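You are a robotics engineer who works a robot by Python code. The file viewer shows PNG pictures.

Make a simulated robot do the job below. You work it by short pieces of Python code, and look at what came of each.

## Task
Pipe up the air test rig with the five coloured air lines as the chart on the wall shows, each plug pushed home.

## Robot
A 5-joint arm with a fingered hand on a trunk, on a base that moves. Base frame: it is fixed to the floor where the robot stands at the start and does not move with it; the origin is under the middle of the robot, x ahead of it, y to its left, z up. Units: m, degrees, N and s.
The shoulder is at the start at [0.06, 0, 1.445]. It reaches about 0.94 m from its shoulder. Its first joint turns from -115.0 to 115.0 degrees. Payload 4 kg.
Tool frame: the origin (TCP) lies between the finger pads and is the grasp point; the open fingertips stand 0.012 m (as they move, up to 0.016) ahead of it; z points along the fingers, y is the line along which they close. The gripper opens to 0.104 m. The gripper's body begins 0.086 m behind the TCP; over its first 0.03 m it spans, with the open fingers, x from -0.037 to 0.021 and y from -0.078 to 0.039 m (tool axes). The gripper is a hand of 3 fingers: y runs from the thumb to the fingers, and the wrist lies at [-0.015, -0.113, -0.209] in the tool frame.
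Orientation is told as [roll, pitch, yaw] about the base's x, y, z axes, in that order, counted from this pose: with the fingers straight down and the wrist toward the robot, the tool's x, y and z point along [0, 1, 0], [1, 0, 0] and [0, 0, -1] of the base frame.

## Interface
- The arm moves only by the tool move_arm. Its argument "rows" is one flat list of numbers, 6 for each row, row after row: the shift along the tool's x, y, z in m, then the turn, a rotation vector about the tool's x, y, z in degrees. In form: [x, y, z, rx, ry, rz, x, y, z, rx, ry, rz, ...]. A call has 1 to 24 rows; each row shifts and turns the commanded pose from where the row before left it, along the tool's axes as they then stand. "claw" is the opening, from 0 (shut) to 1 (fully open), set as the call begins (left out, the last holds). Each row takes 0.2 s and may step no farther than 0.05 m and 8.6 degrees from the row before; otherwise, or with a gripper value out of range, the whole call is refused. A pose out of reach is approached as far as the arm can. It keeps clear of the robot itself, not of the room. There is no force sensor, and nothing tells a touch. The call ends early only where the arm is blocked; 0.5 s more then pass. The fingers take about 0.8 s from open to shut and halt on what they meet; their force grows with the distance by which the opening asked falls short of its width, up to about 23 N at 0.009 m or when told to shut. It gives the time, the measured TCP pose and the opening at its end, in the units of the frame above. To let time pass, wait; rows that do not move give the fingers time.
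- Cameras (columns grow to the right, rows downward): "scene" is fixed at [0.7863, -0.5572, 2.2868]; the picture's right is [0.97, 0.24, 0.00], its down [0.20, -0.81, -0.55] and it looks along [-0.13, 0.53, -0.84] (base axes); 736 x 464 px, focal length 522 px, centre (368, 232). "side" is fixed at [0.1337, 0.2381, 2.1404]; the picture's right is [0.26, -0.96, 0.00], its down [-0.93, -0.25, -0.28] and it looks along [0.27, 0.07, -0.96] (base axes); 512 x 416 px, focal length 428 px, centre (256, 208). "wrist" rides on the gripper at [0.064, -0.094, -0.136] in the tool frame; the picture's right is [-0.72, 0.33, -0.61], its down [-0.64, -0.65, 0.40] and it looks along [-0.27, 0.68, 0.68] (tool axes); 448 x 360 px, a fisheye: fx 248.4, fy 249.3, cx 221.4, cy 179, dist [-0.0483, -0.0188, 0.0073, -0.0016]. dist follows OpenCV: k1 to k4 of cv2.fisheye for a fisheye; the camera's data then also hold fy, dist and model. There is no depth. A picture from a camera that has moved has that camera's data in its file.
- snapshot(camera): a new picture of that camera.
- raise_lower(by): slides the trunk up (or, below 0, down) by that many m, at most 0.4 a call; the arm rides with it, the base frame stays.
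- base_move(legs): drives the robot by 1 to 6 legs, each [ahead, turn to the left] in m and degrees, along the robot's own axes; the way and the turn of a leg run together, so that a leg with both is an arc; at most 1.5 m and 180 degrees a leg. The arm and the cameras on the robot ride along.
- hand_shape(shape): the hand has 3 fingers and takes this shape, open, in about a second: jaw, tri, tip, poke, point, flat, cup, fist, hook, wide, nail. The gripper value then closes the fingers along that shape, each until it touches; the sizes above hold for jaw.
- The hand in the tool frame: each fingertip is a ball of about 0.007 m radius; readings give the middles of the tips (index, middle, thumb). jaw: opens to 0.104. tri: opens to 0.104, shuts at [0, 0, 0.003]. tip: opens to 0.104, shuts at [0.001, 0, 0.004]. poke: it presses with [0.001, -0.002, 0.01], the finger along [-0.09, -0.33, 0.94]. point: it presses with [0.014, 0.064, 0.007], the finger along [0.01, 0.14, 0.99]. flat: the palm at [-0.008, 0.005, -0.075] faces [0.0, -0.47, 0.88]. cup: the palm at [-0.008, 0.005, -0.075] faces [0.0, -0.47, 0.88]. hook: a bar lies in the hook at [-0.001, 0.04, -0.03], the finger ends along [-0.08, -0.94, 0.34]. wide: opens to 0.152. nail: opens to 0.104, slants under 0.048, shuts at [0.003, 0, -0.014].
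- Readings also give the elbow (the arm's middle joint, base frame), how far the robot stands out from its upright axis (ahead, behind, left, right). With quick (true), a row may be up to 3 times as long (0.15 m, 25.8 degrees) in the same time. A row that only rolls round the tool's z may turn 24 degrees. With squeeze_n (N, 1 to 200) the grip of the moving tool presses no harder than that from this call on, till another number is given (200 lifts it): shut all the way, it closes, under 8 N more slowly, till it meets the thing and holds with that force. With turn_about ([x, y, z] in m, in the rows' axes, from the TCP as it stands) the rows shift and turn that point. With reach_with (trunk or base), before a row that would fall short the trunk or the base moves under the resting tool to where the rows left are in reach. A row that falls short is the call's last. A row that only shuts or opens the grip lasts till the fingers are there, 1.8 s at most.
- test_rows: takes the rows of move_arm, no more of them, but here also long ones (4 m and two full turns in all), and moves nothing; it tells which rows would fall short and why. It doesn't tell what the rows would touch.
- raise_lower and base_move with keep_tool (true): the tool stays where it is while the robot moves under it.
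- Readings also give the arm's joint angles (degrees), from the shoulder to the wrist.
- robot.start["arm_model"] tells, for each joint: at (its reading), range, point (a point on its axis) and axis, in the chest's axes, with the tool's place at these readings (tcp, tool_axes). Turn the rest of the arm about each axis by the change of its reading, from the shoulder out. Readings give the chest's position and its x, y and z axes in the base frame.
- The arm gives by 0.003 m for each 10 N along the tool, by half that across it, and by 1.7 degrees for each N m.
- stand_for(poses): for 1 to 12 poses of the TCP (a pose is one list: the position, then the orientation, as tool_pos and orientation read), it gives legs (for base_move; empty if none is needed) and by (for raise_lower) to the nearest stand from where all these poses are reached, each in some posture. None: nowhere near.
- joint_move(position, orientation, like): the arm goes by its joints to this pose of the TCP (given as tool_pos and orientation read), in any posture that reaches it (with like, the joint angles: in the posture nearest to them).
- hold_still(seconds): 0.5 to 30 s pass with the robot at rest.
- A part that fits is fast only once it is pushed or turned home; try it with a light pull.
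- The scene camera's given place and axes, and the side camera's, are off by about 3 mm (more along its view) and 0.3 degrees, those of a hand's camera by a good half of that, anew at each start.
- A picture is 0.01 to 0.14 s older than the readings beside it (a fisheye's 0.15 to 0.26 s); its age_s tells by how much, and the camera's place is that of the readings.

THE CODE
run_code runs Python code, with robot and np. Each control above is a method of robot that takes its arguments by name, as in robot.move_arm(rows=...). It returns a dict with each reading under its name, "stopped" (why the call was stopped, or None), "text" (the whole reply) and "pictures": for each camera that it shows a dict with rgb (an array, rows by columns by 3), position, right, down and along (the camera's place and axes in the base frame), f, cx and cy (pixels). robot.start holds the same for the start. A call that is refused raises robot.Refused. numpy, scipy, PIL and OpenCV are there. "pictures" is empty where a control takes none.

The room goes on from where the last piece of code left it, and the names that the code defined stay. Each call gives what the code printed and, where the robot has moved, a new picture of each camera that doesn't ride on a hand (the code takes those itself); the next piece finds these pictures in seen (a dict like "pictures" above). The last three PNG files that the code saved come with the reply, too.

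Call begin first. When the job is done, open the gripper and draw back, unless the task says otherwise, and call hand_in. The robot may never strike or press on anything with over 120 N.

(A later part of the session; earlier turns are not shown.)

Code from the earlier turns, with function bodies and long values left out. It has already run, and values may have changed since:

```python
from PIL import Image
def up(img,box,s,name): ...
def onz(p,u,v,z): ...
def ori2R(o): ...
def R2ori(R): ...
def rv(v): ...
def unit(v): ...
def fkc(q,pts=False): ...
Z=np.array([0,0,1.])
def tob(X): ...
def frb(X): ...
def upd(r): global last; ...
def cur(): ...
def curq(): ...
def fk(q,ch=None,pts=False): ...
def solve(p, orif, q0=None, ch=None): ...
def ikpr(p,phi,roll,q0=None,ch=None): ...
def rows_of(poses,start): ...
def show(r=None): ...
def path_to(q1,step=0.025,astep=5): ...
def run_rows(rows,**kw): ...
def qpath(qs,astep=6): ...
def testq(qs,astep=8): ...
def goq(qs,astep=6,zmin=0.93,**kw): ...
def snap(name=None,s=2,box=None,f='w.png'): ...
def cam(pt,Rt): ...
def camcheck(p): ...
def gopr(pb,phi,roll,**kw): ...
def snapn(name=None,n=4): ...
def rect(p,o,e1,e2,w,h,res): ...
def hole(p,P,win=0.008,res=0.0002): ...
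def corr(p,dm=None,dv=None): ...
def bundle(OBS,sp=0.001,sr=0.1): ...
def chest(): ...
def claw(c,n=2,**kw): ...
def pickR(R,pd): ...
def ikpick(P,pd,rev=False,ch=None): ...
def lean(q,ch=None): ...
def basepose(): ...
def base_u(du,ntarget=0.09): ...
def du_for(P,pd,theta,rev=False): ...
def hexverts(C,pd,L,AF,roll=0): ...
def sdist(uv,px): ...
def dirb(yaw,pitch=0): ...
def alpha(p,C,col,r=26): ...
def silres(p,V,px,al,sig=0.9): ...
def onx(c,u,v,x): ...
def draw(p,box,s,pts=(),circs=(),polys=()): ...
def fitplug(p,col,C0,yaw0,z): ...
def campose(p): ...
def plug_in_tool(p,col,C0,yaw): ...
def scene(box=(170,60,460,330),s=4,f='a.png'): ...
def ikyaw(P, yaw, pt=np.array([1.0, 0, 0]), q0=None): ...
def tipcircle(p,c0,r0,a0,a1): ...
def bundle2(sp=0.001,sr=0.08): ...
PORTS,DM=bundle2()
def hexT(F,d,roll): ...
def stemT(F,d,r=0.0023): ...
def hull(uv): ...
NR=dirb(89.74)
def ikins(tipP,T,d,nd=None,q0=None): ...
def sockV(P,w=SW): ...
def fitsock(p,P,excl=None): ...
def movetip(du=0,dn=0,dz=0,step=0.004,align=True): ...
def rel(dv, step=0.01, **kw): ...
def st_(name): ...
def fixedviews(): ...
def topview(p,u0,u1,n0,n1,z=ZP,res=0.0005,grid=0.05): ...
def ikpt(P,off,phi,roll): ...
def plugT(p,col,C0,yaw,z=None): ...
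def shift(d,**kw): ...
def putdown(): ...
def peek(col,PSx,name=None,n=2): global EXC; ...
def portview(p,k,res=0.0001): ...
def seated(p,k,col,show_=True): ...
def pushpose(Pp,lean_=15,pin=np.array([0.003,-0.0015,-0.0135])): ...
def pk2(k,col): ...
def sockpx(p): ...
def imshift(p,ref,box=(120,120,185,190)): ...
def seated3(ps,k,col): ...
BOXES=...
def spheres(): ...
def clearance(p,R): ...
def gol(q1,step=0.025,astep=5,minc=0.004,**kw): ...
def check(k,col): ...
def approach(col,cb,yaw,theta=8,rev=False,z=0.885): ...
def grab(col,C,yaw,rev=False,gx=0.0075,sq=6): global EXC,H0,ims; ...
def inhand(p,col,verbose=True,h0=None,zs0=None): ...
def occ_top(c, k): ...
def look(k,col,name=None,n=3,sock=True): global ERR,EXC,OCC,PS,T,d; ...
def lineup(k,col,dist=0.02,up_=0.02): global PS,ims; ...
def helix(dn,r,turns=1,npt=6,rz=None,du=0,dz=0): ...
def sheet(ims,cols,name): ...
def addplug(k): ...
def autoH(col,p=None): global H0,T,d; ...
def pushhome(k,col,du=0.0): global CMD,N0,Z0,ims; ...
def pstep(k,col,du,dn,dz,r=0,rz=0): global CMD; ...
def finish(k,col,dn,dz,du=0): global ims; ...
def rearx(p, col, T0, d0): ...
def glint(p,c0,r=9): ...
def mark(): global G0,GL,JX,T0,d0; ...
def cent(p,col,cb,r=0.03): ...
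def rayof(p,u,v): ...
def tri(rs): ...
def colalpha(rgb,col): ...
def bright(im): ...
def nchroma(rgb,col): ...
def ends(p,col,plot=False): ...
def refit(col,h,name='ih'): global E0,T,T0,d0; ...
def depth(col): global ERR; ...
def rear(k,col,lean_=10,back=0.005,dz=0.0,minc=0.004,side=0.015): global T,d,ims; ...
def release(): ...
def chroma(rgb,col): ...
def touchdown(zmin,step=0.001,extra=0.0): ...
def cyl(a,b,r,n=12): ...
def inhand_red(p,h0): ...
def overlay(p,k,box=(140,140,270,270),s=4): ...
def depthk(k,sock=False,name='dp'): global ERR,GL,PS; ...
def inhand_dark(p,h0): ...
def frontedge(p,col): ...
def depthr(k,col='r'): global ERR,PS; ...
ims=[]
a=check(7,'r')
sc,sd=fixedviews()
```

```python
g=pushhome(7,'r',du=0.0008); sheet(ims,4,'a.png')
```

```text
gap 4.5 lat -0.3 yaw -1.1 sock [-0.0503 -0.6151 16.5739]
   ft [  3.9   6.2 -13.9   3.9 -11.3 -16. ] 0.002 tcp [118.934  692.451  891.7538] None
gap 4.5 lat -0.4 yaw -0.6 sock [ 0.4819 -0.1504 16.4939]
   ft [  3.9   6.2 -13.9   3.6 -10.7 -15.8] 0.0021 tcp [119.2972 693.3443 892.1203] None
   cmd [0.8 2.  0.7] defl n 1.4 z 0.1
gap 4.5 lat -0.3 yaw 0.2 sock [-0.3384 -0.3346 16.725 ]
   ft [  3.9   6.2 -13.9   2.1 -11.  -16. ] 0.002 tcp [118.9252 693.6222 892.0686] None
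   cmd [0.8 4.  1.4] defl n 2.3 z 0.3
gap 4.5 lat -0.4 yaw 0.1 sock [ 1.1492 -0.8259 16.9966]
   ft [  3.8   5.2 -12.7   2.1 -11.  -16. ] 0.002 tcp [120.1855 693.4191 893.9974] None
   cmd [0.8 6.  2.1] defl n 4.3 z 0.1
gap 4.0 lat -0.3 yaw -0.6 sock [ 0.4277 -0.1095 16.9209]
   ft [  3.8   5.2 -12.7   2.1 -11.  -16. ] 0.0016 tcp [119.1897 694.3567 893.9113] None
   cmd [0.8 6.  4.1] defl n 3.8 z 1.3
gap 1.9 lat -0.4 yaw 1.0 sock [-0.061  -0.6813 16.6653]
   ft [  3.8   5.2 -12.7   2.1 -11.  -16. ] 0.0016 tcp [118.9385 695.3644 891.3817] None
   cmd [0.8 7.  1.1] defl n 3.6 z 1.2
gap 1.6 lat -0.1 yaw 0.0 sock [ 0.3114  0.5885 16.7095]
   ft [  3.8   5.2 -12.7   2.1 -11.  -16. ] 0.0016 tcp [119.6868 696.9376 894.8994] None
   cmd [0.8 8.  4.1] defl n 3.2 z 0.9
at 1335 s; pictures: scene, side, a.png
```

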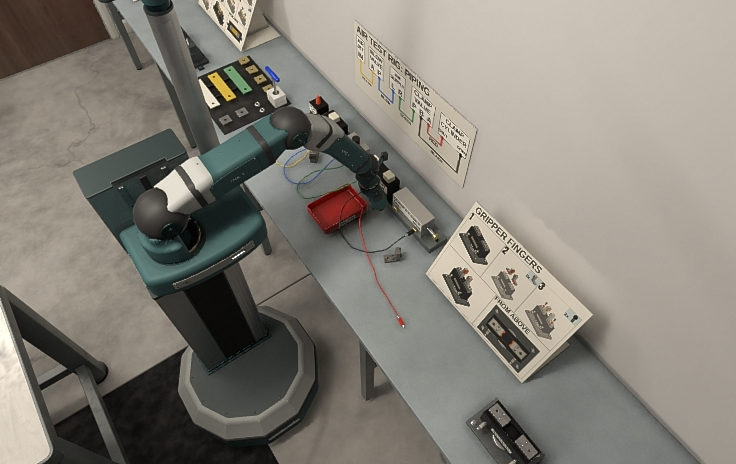

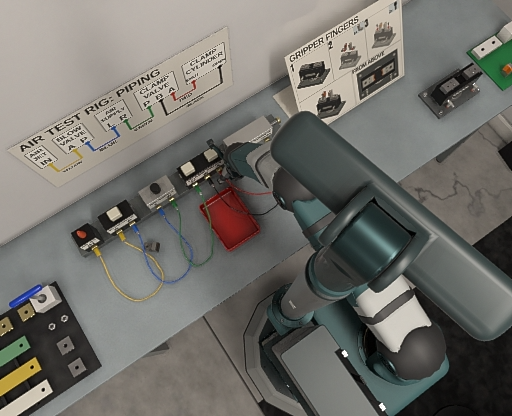

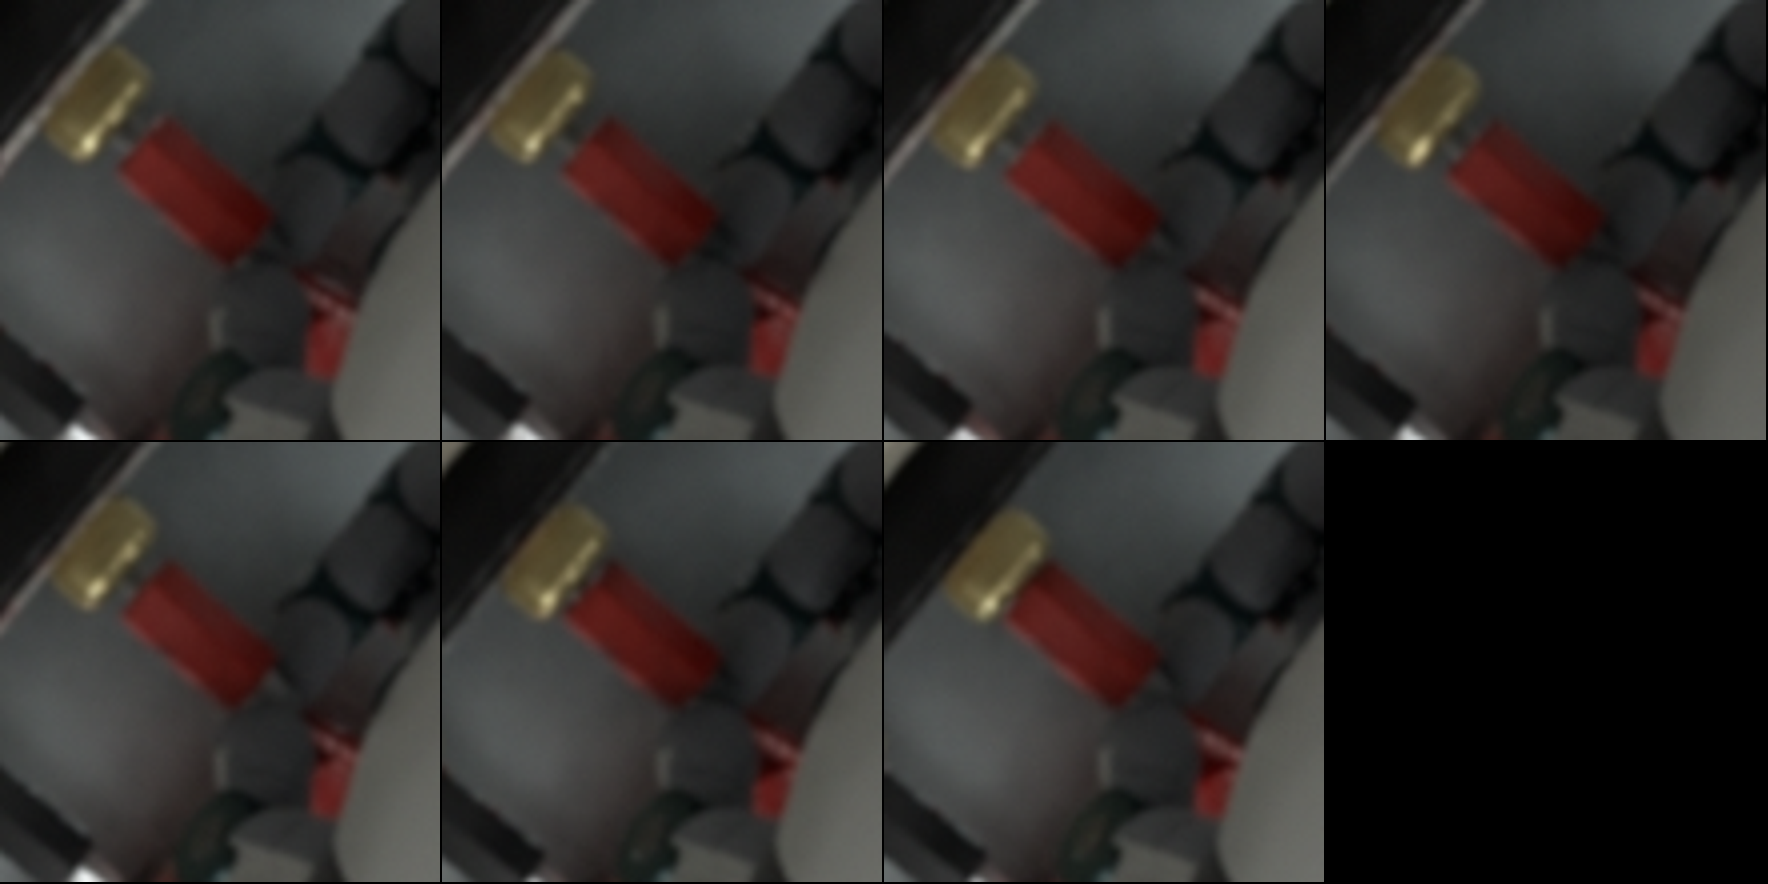

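```python
ims=[]
pstep(7,'r',0,0.0015,-0.002,r=0.001,rz=0.0015)
pstep(7,'r',0,0.0015,0.0,r=0.001,rz=0.0015)
sheet(ims,4,'a.png')
```

```text
gap 0.5 lat -0.5 yaw 3.0 sock [ 1.327   0.1395 17.0333]
   ft [  3.8   5.2 -12.7   2.1 -11.  -16. ] 0.0014 tcp [121.3282 697.8593 892.4099] None
   cmd [0.8 9.5 2.1] defl n 3.6 z 1.2
gap 0.5 lat -0.6 yaw 3.1 sock [ 1.3387  0.2036 17.0851]
   ft [  3.8   5.2 -12.7   2.4 -11.3 -16.2] 0.0013 tcp [121.0981 698.101  892.3438] None
   cmd [ 0.8 11.   2.1] defl n 4.8 z 1.3
at 1339 s; pictures: scene, side, a.png
```

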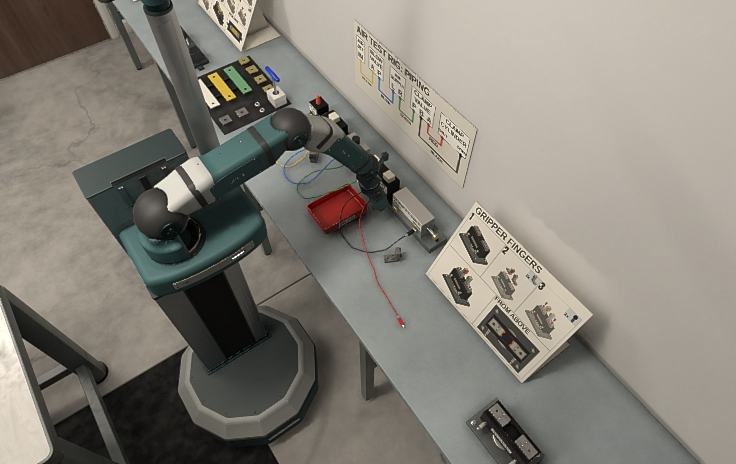

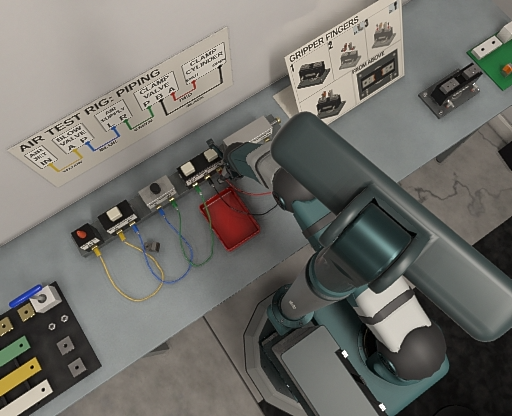

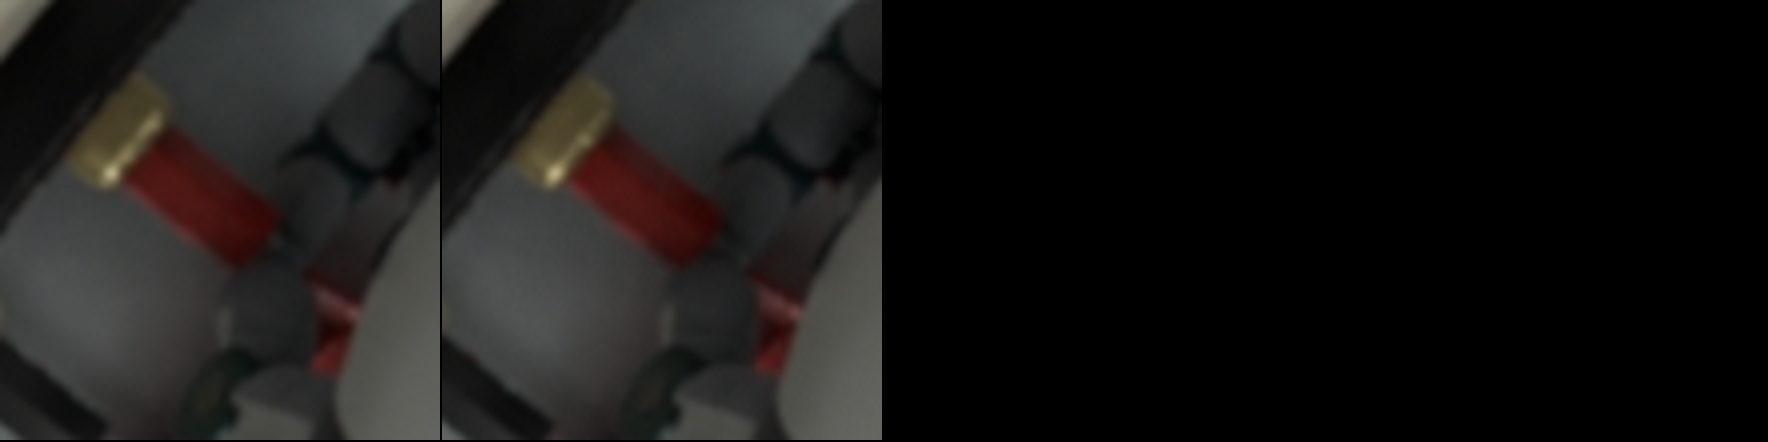

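```python
finish(7,'r',0.0055,0.001,du=-0.0008)
sc,sd=fixedviews(); print(cent(sc,'r',[0.51,0.52],0.06))
Image.fromarray(topview(sc,-0.05,0.85,0.35,0.80,res=0.0008)).save('b.png')
```

```text
gap 0.6 lat -0.2 yaw 1.5 sock [ 0.2676  0.45   17.0627]
   ft [  3.8   5.2 -12.7   3.6  -9.4 -15.9] 0.0013 tcp [119.1023 697.329  892.625 ] None
gap 0.9 lat -0.4 yaw 1.2 sock [ 0.1396 -0.3977 17.0025]
   ft [  3.8   5.2 -12.7   3.6  -9.4 -15.9] 0.0013 tcp [118.4772 695.5253 893.2205] None
clear (0.0364, 'p7', 0) t 1347.1 stop None tcp(b) [0.135  0.668  0.9497] ori [-0.5, 37.0, -41.0] open 0.0237 q [-89.   64.7  80.5  35.   89.1] base [0.1005 0.0929] -40.6 chestz 1.3484
gap 0.7 lat -0.7 yaw -0.2 sock [ 0.527  -0.7284 16.1564]
[0.5084 0.5266]
at 1348 s; pictures: scene, side, a.png, b.png
```

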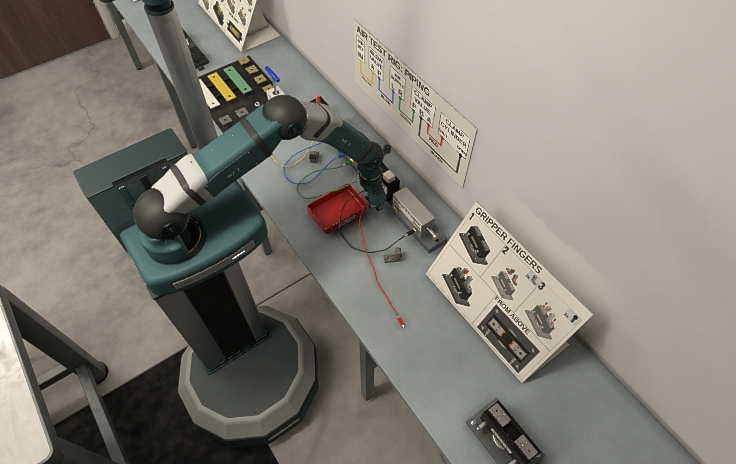

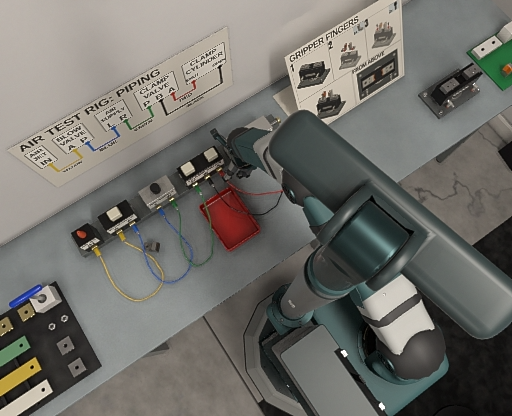

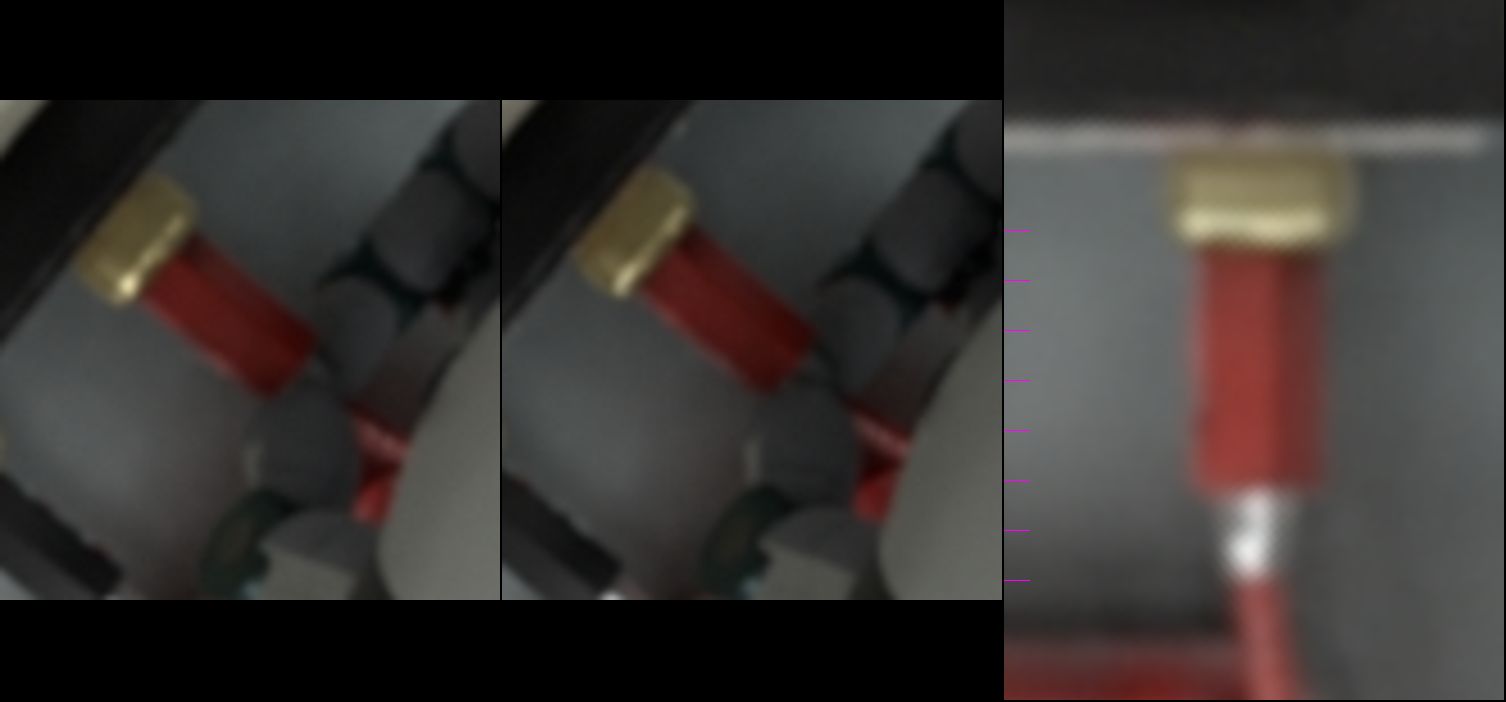

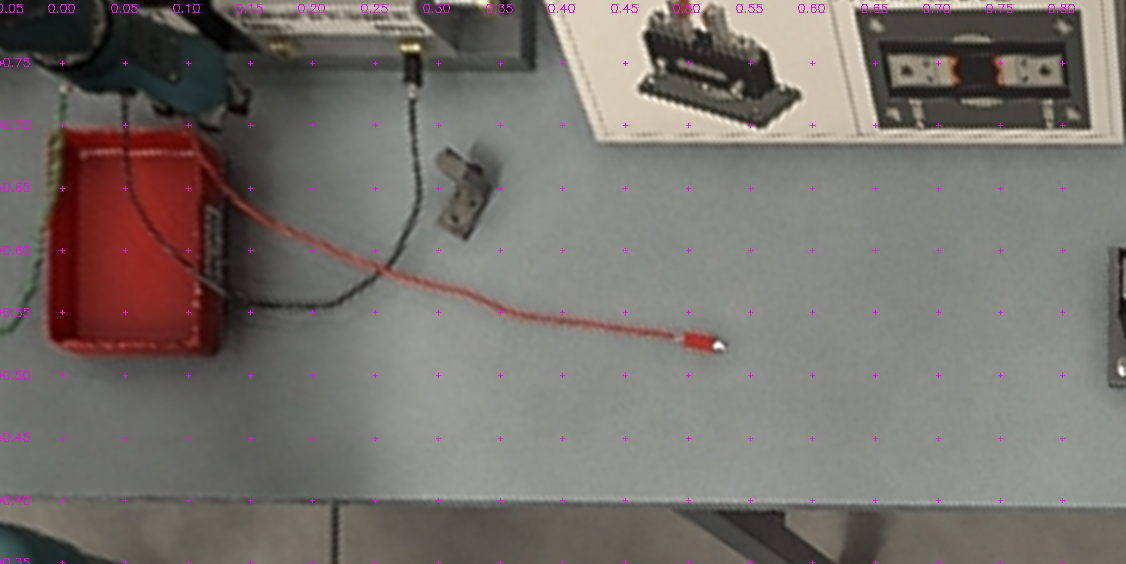

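```python
print(BOXES)
gol(ikyaw(frb([0.135,0.56,1.0]),90)[0]); claw(0.25)
print(du_for(frb([0.508,0.524,0.885]),dirb(-9),-6.5,True))
```

```text
{'jet': (-0.335, -0.28, 0.74, 0.795, 0.85, 0.954), 'blow': (-0.248, -0.156, 0.74, 0.795, 0.85, 0.954), 'sup': (-0.114, -0.02, 0.74, 0.795, 0.85, 0.956), 'cv': (0.014, 0.153, 0.739, 0.795, 0.85, 0.954), 'cyl': (0.182, 0.33, 0.739, 0.795, 0.85, 0.956), 'plate': (-0.355, 0.38, 0.734, 0.8, 0.85, 0.882), 'tops': (-0.32, 0.15, 0.752, 0.785, 0.95, 0.992), 'br1': (-0.175, -0.146, 0.628, 0.657, 0.85, 0.898), 'br1f': (-0.2, -0.16, 0.64, 0.68, 0.85, 0.86), 'br2': (0.315, 0.345, 0.635, 0.665, 0.85, 0.903), 'br2f': (0.3, 0.335, 0.6, 0.645, 0.85, 0.86), 'tray': (0.01, 0.131, 0.507, 0.678, 0.85, 0.886), 'T': (-0.548, -0.452, 0.68, 0.7, 0.85, 0.997), 'blk': (-0.52, -0.468, 0.662, 0.72, 0.85, 0.905), 'mat': (-0.8, -0.462, 0.44, 0.73, 0.85, 0.875), 'wall': (-2, 2, 0.912, 1.2, 0, 3), 'sign1': (0.428, 0.85, 0.685, 0.9, 0.85, 0.868), 'fix': (0.83, 1.05, 0.49, 0.6, 0.85, 0.93), 's0': (np.float64(-0.31527057774815825), np.float64(-0.29927057774815824), np.float64(0.7311230626281542), np.float64(0.7411230626281542), np.float64(0.8964728988187735), np.float64(0.9124728988187735)), 's1': (np.float64(-0.23213659311149745), np.float64(-0.21613659311149744), np.float64(0.7307371857306999), np.float64(0.7407371857306999), np.float64(0.8964728988187735), np.float64(0.9124728988187735)), 's2': (np.float64(-0.18815747497426347), np.float64(-0.17215747497426345), np.float64(0.7305330510951025), np.float64(0.7405330510951025), np.float64(0.8964728988187735), np.float64(0.9124728988187735)), 's3': (np.float64(-0.096919630374458), np.float64(-0.08091963037445801), np.float64(0.7301095591073375), np.float64(0.7401095591073376), np.float64(0.8964728988187735), np.float64(0.9124728988187735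)), 's4': (np.float64(-0.05276235949798925), np.float64(-0.03676235949798925), np.float64(0.7299045975532833), np.float64(0.7399045975532833), np.float64(0.8964728988187735), np.float64(0.9124728988187735)), 's5': (np.float64(0.0312883034253876), np.float64(0.0472883034253876), np.float64(0.729514465777697), np.float64(0.739514465777697), np.float64(0.8964728988187735), np.float64(0.9124728988187735)), 's6': (np.float64(0.0755297379064308), np.float64(0.09152973790643082), np.float64(0.7293091135676342), np.float64(0.7393091135676342), np.float64(0.8964728988187735), np.float64(0.9124728988187735)), 's7': (np.float64(0.11956751637505711), np.float64(0.13556751637505712), np.float64(0.729104706652694), np.float64(0.739104706652694), np.float64(0.8964728988187735), np.float64(0.9124728988187735)), 's8': (np.float64(0.19771864643317183), np.float64(0.21371864643317184), np.float64(0.7287419583045766), np.float64(0.7387419583045766), np.float64(0.8964728988187735), np.float64(0.9124728988187735)), 's9': (np.float64(0.2978211634888904), np.float64(0.3138211634888904), np.float64(0.7282773198191527), np.float64(0.7382773198191527), np.float64(0.8964728988187735), np.float64(0.9124728988187735)), 'p0': (np.float64(-0.31377057774815825), np.float64(-0.30077057774815824), np.float64(0.7001230626281542), np.float64(0.7311230626281542), np.float64(0.8979728988187735), np.float64(0.9109728988187734)), 'p1': (np.float64(-0.23063659311149745), np.float64(-0.21763659311149744), np.float64(0.6997371857306999), np.float64(0.7307371857306999), np.float64(0.8979728988187735), np.float64(0.9109728988187734)), 'p2': (np.float64(-0.18665747497426347), np.float64(-0.17365747497426345), np.float64(0.6995330510951024), np.float64(0.7305330510951025), np.float64(0.8979728988187735), np.float64(0.9109728988187734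)), 'p3': (np.float64(-0.09541963037445801), np.float64(-0.082419630374458), np.float64(0.6991095591073375), np.float64(0.7301095591073375), np.float64(0.8979728988187735), np.float64(0.9109728988187734)), 'p5': (np.float64(0.0327883034253876), np.float64(0.045788303425387596), np.float64(0.6985144657776969), np.float64(0.729514465777697), np.float64(0.8979728988187735), np.float64(0.9109728988187734)), 'p4': (np.float64(-0.05126235949798925), np.float64(-0.03826235949798925), np.float64(0.6989045975532833), np.float64(0.7299045975532833), np.float64(0.8979728988187735), np.float64(0.9109728988187734)), 'p6': (np.float64(0.0770297379064308), np.float64(0.09002973790643082), np.float64(0.6983091135676341), np.float64(0.7293091135676342), np.float64(0.8979728988187735), np.float64(0.9109728988187734)), 'sg0': (0.428, 0.85, np.float64(0.6923600000000001), 0.9, 0.85, np.float64(0.883)), 'sg1': (0.428, 0.85, np.float64(0.7011350000000001), 0.9, 0.85, np.float64(0.898)), 'sg2': (0.428, 0.85, np.float64(0.70991), 0.9, 0.85, np.float64(0.913)), 'sg3': (0.428, 0.85, np.float64(0.7186850000000001), 0.9, 0.85, np.float64(0.928)), 'sg4': (0.428, 0.85, np.float64(0.7274600000000001), 0.9, 0.85, np.float64(0.9430000000000001)), 'sg5': (0.428, 0.85, np.float64(0.7362350000000001), 0.9, 0.85, np.float64(0.9580000000000001)), 'sg6': (0.428, 0.85, np.float64(0.7450100000000001), 0.9, 0.85, np.float64(0.9730000000000001)), 'sg7': (0.428, 0.85, np.float64(0.7537850000000001), 0.9, 0.85, np.float64(0.9880000000000001)), 'sg8': (0.428, 0.85, np.float64(0.7625600000000001), 0.9, 0.85, np.float64(1.0030000000000001)), 'sg9': (0.428, 0.85, np.float64(0.7713350000000001), 0.9, 0.85, np.float64(1.018)), 'sg10': (0.428, 0.85, np.float64(0.7801100000000002), 0.9, 0.85, np.float64(1.0330000000000001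)), 'sg11': (0.428, 0.85, np.float64(0.7888850000000002), 0.9, 0.85, np.float64(1.048)), 'sg12': (0.428, 0.85, np.float64(0.79766), 0.9, 0.85, np.float64(1.063)), 'sg13': (0.428, 0.85, np.float64(0.8064350000000001), 0.9, 0.85, np.float64(1.078)), 'sg14': (0.428, 0.85, np.float64(0.8152100000000002), 0.9, 0.85, np.float64(1.0930000000000002)), 'sg15': (0.428, 0.85, np.float64(0.8239850000000002), 0.9, 0.85, np.float64(1.108)), 'sg16': (0.428, 0.85, np.float64(0.8327600000000002), 0.9, 0.85, np.float64(1.123)), 'p9': (np.float64(0.2993211634888904), np.float64(0.3123211634888904), np.float64(0.6972773198191526), np.float64(0.7282773198191527), np.float64(0.8979728988187735), np.float64(0.9109728988187734)), 'p7': (np.float64(0.12106751637505711), np.float64(0.13406751637505712), np.float64(0.698104706652694), np.float64(0.729104706652694), np.float64(0.8979728988187735), np.float64(0.9109728988187734))}
clear (0.0655, 'p7', 0) t 1349.1 stop None tcp(b) [0.1359 0.5593 1.0022] ori [-0.2, 36.9, -40.3] open 0.0237 q [-88.6  47.1 110.   22.6  88.3] base [0.1005 0.0929] -40.6 chestz 1.3484
0.2045567775926218
at 1350 s; pictures: scene, side
```

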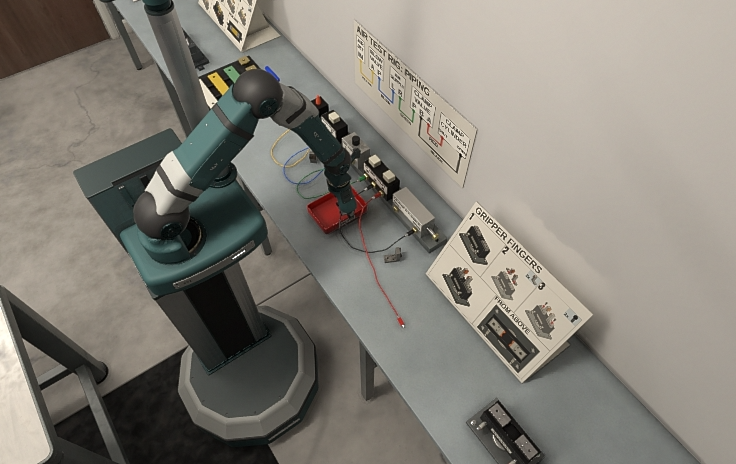

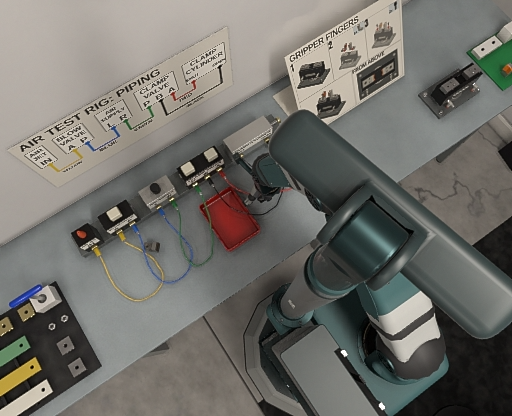

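```python
base_u(0.2045)
P=frb([0.508,0.524,0.850])
for yw in (-14,-9,-4):
    q,e=ikpick(P,dirb(yw),True); print(yw,q.round(1),e,lean(q),clearance(*fk(q)),du_for(P,dirb(yw),-6.5,True))
```

```text
t 1351.8 stop None tcp(b) [0.3403 0.5587 1.0004] ori [-0.4, 37.0, -40.5] open 0.0257 q [-88.7  47.1 109.9  22.9  88.3] base [0.3052 0.0921] -40.5 chestz 1.348
-14 [-72.7  84.7  62.7  69.9 172. ] 0.5119823984934027 -4.831447631977422 (0.089, 'sg7', 11) -0.04282278981478599
-9 [-72.6  84.8  62.5  70.2 169.3] 1.2195325629043552e-12 -6.483200900995103 (0.0888, 'sg7', 11) -0.00021067426040924375
-4 [-72.   85.4  61.4  71.6 162.2] 1.5529951483218852e-12 -10.924896686474558 (0.0875, 'sg7', 11) 0.04004251366622899
at 1352 s; pictures: scene, side
```

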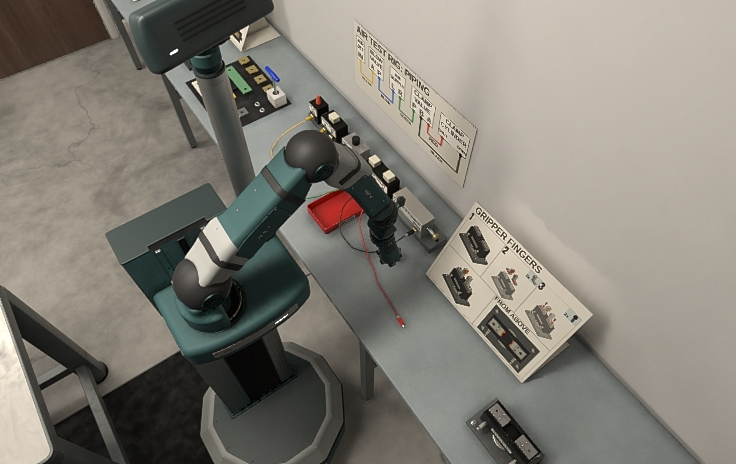

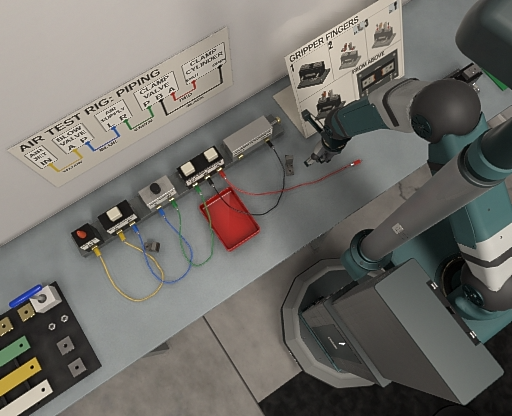

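```python
gopr([0.46,0.53,0.99],190,120)
C,yaw=approach('r',[0.508,0.524],-9,theta=-6.5,rev=True); print(tob(C),yaw)
print(du_for(C,dirb(yaw),-6.5,True))
```

```text
clear (0.12, 'br2', 13) t 1354.2 stop None tcp(b) [0.4607 0.5306 0.9908] ori [-10.4, 31.4, -91.8] open 0.0257 q [-74.5  49.1 107.9  32.9 119.8] base [0.3052 0.0921] -40.5 chestz 1.348
du 0.001098591304899671
[-74.1448  68.5459  76.8005  71.9817 171.2071] 1.0968106623476617e-12 -5.315158086831187
clear (0.1398, 'sg12', 11) t 1357.0 stop None tcp(b) [0.4955 0.5251 0.9551] ori [-5.1, -0.6, -139.6] open 0.0257 q [-74.4  68.6  76.6  72.4 171.5] base [0.3052 0.0921] -40.5 chestz 1.348
clear (0.1043, 'sg9', 11) t 1358.1 stop None tcp(b) [0.4964 0.5253 0.883 ] ori [-5.2, -0.3, -139.5] open 0.0257 q [-74.2  79.1  68.1  70.  171.4] base [0.3052 0.0921] -40.5 chestz 1.348
plug(b) [0.5121 0.5211 0.8565] yaw -14.5 cost 14.0 in tool [0.0165 0.004  0.0278] [ 0.9915  0.0953 -0.0892]
[0.5121 0.5211 0.8565] -14.496880957698037
-0.041444435523186274
at 1359 s; pictures: scene, side, w.png, a.png
```

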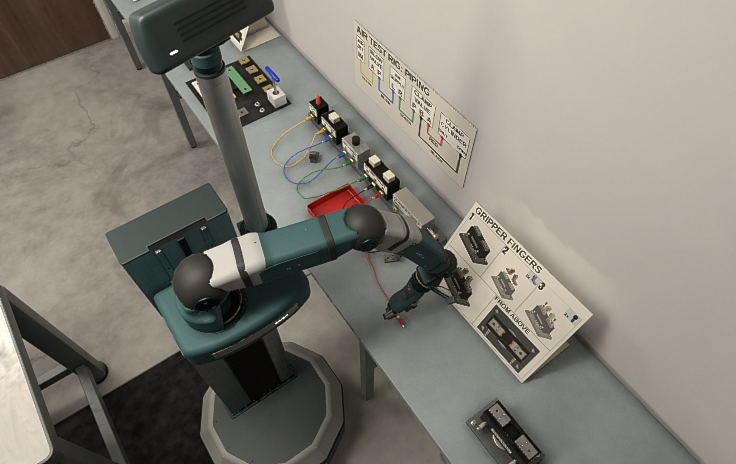

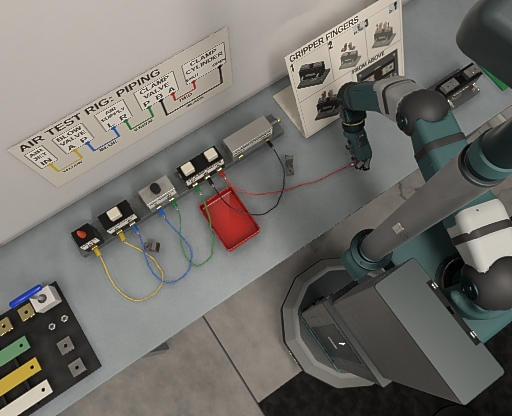

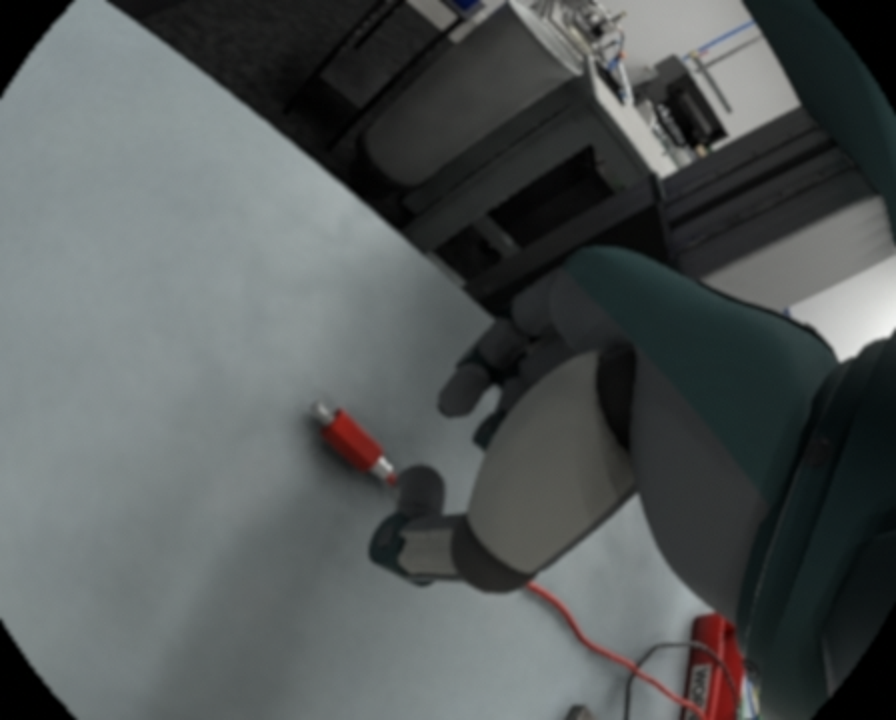

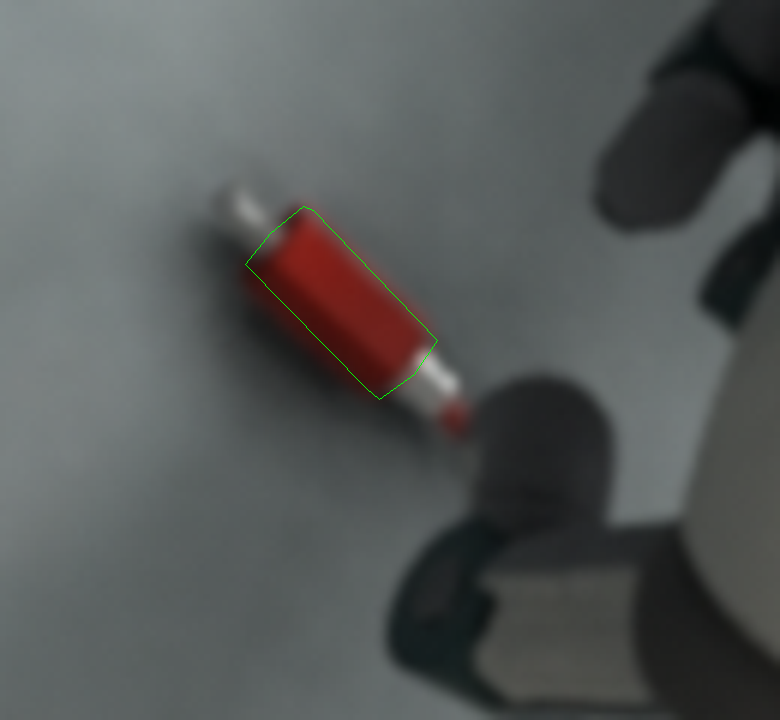

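```python
q=curq(); gol(ikpr(cur()[0]+0.06*Z,q[1]+q[2]+q[3],q[4]-4)[0])
C,yaw=approach('r',tob(C)[:2],-14.5,theta=-7.0,rev=True); print(tob(C),yaw)
print(du_for(C,dirb(yaw),-6.5,True))
```

```text
clear (0.1149, 'sg10', 11) t 1359.7 stop None tcp(b) [0.4956 0.5247 0.9451] ori [-7.5, 0.0, -136.8] open 0.0257 q [-73.9  69.7  76.1  71.4 167.5] base [0.3052 0.0921] -40.5 chestz 1.3483
du -0.046147665085853135
t 1361.1 stop None tcp(b) [0.4523 0.5258 0.9457] ori [-7.6, 0.2, -136.7] open 0.0257 q [-73.9  69.6  76.2  71.3 167.4] base [0.2587 0.092 ] -41.1 chestz 1.3483
[-68.3712  70.4987  72.0088  74.8788 170.4601] 2.532311501277673e-13 -5.772111861085187
clear (0.1405, 'sg12', 11) t 1361.9 stop None tcp(b) [0.5004 0.5223 0.9549] ori [-5.9, -0.3, -144.6] open 0.0257 q [-68.1  70.4  72.2  74.7 170. ] base [0.2588 0.092 ] -41.1 chestz 1.3488
clear (0.1087, 'sg9', 11) t 1363.0 stop None tcp(b) [0.5002 0.5242 0.8845] ori [-5.5, -0.4, -144.9] open 0.0257 q [-68.3  81.5  62.3  73.6 170.7] base [0.2588 0.092 ] -41.1 chestz 1.3488
plug(b) [0.5115 0.5207 0.8565] yaw -14.4 cost 14.4 in tool [0.0137 0.002  0.0262] [ 0.9953 -0.0017 -0.0973]
[0.5115 0.5207 0.8565] -14.35100376445788
0.007567621635977434
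at 1363 s; pictures: scene, side, w.png, a.png
```

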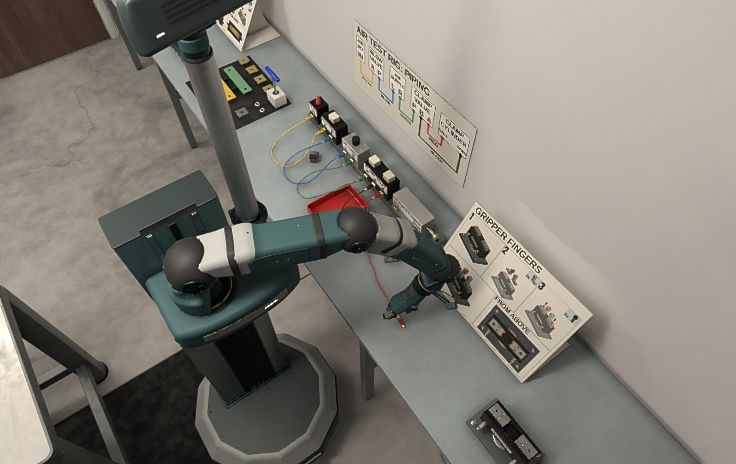

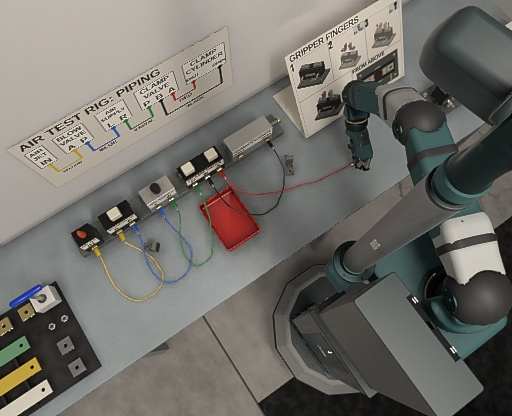

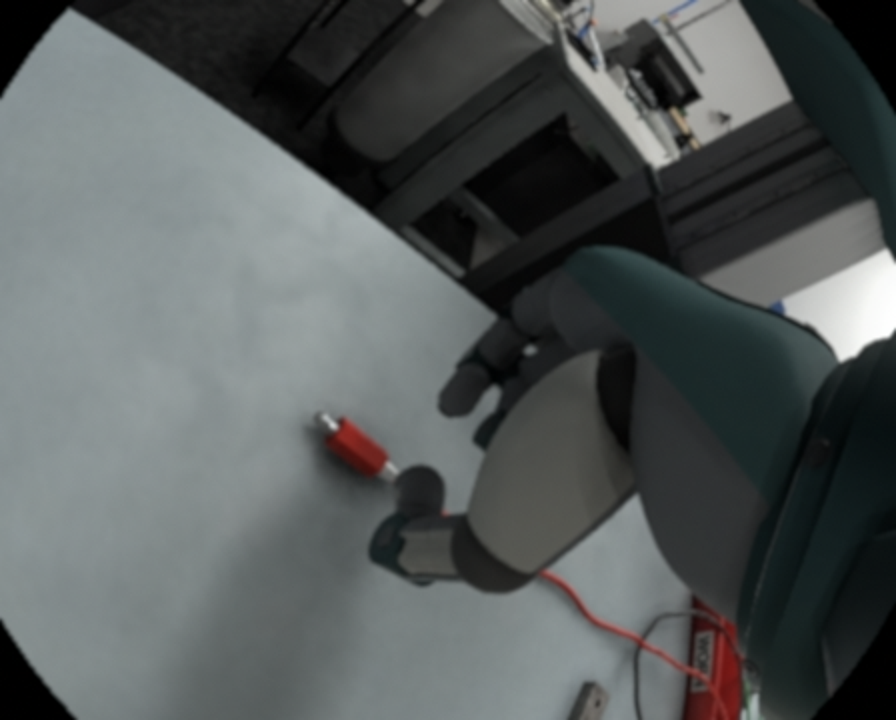

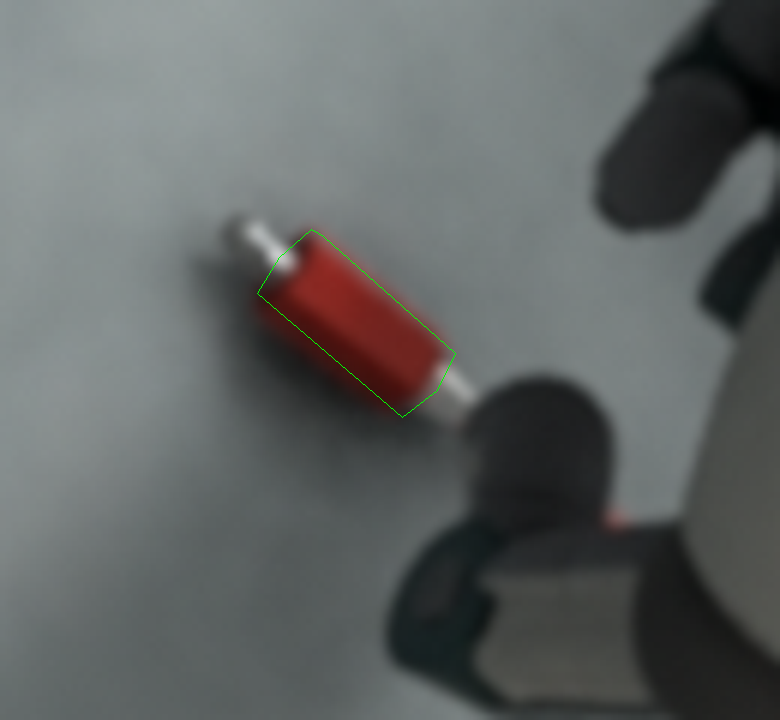

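```python
grab('r',C,yaw,True)
H=autoH('r'); H0=-0.07
T,d,im=inhand(snapn('ih'),'r'); Image.fromarray(im).save('b.png')
```

```text
lean -6.314208698372818 q [-67.8184  87.1398  56.8832  73.4383 169.5766] 8.191775285145267e-13
clear (0.1007, 'sg8', 11) t 1364.3 stop None tcp(b) [0.5032 0.5221 0.8649] ori [-6.3, -0.4, -144.5] open 0.0257 q [-67.8  84.6  59.6  73.4 169.6] base [0.2588 0.092 ] -41.1 chestz 1.3488
clear (0.093, 'sg7', 11) t 1365.0 stop None tcp(b) [0.5016 0.5215 0.8481] ori [-6.1, -0.5, -144.5] open 0.0257 q [-68.   87.1  57.2  73.3 169.8] base [0.2588 0.092 ] -41.1 chestz 1.3488
plug(b) [0.5121 0.5226 0.8565] yaw -8.3 cost 34.2 in tool [ 0.0084 -0.0015 -0.0083] [ 0.9892 -0.0999 -0.1077]
corr [0.0005 0.0003 0.    ]
0.8452 False; 0.8449 False; 0.8448 False; 0.8443 False; 0.8432 False; [[0.0027, 0.0195, -0.0141], [-0.009, -0.004, -0.047], [0.0021, -0.0215, -0.0152]]
gr2 0.0092 [[0.004, 0.0076, -0.0137], [-0.0088, -0.0046, -0.0522], [0.0028, -0.0152, -0.015]] 0.844
gr3 0.0084 [[0.004, 0.0076, -0.0137], [-0.0081, -0.0033, -0.0594], [0.0028, -0.0152, -0.015]] 0.8586
gr4 0.0079 [[0.004, 0.0076, -0.0137], [-0.0081, -0.0033, -0.0594], [0.0028, -0.0152, -0.015]] 0.8886
nn [0.0525 0.997  0.0568] auto H0 -0.045
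inhand x [ 0.0204 -0.0038 -0.0143 -0.0678 -0.0368 24.5546] tip [ 0.0309 -0.0057 -0.0153] h -0.070 cost 22.8
at 1376 s; pictures: scene, side, a.png, b.png
```

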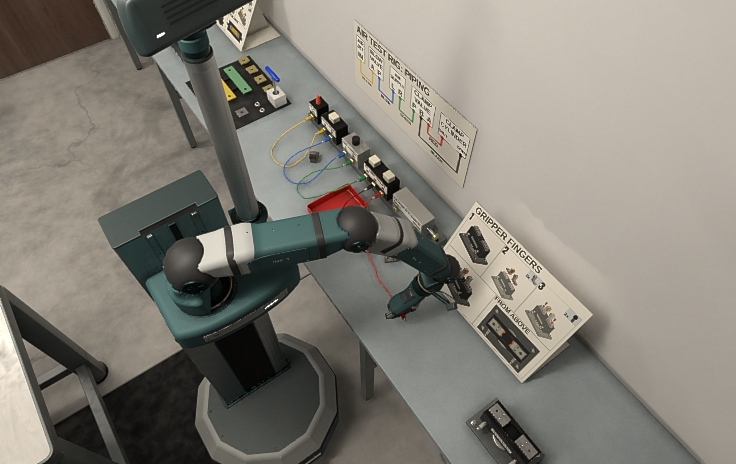

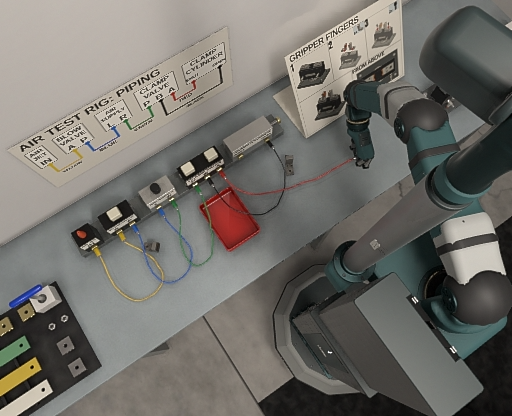

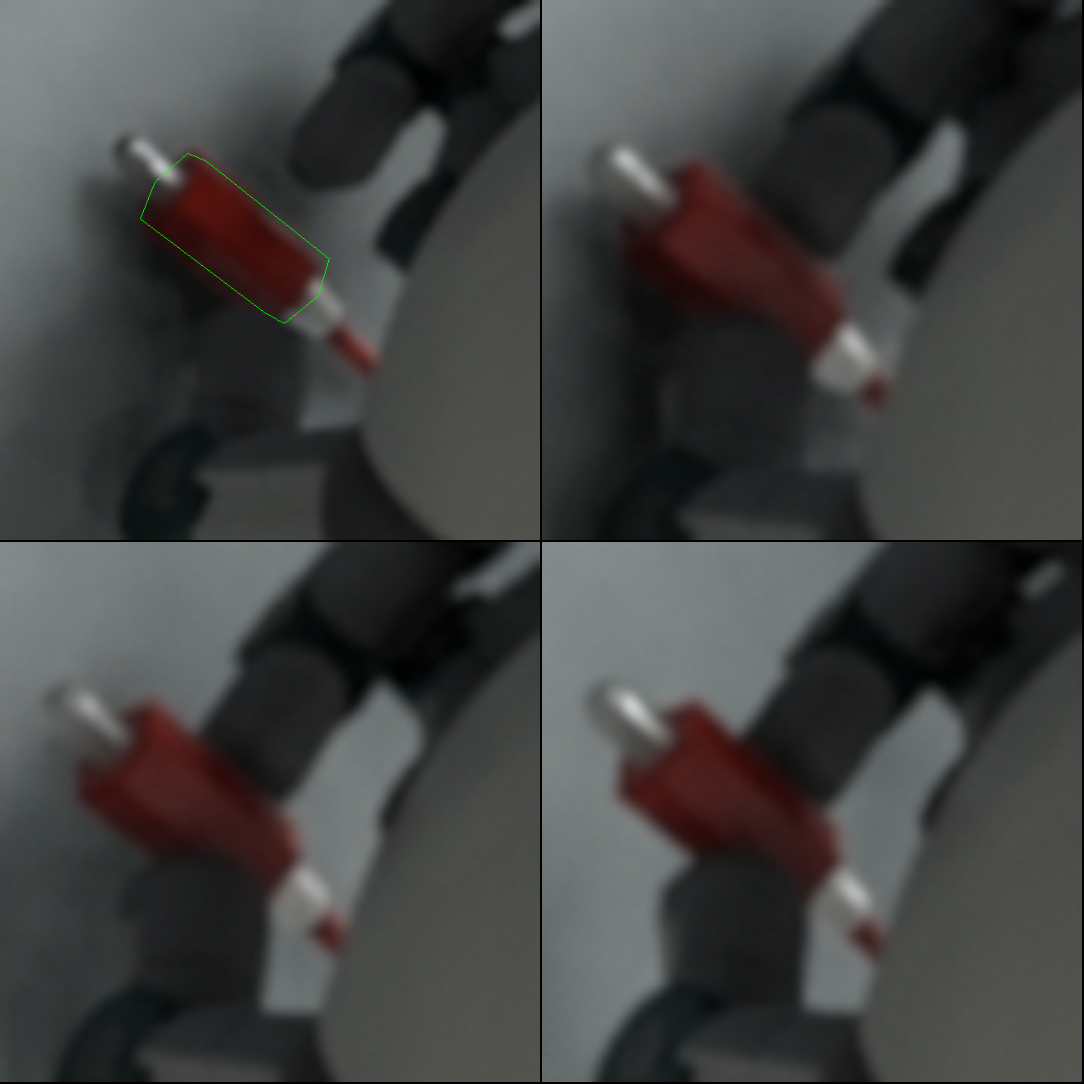

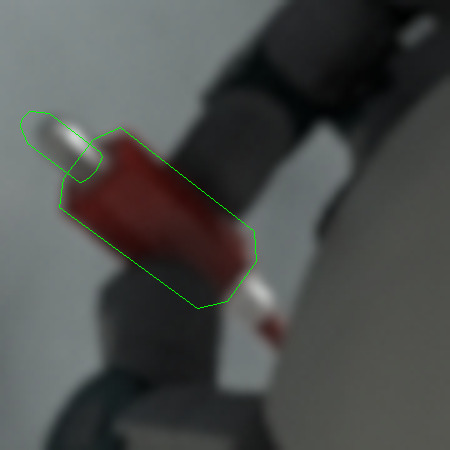

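```python
gol(ikyaw(frb([0.47,0.535,0.915]),5)[0],step=0.012,astep=4)
gol(ikyaw(frb([0.41,0.56,0.925]),28)[0],step=0.015,astep=4)
gol(ikyaw(frb([0.34,0.585,0.935]),52)[0],step=0.015,astep=4)
sc,sd=fixedviews()
a=topview(sc,-0.05,0.65,0.35,0.80,res=0.0008); b=topview(sd,-0.05,0.65,0.35,0.80,res=0.0008)
sheet([a,b],2,'a.png'); p=snapn('ih'); up(p['rgb'],(0,0,448,360),2,'w.png')
```

```text
clear (0.1262, 'sg9', 11) t 1378.2 stop None tcp(b) [0.471  0.5343 0.9151] ori [-0.2, 36.4, -125.0] open 0.0079 q [-70.8  59.1 107.7  13.4 155. ] base [0.2588 0.092 ] -41.1 chestz 1.3488
clear (0.0919, 'br2', 16) t 1379.8 stop None tcp(b) [0.4119 0.5584 0.9247] ori [0.0, 36.9, -102.5] open 0.0079 q [-77.4  58.  107.   14.7 139.2] base [0.2588 0.092 ] -41.1 chestz 1.3488
clear (0.0607, 'br2', 0) t 1381.6 stop None tcp(b) [0.3381 0.5874 0.9356] ori [-0.4, 36.8, -78.0] open 0.0078 q [-85.4  57.8 103.   19.2 122.5] base [0.2588 0.092 ] -41.1 chestz 1.3488
at 1382 s; pictures: scene, side, a.png, w.png
```

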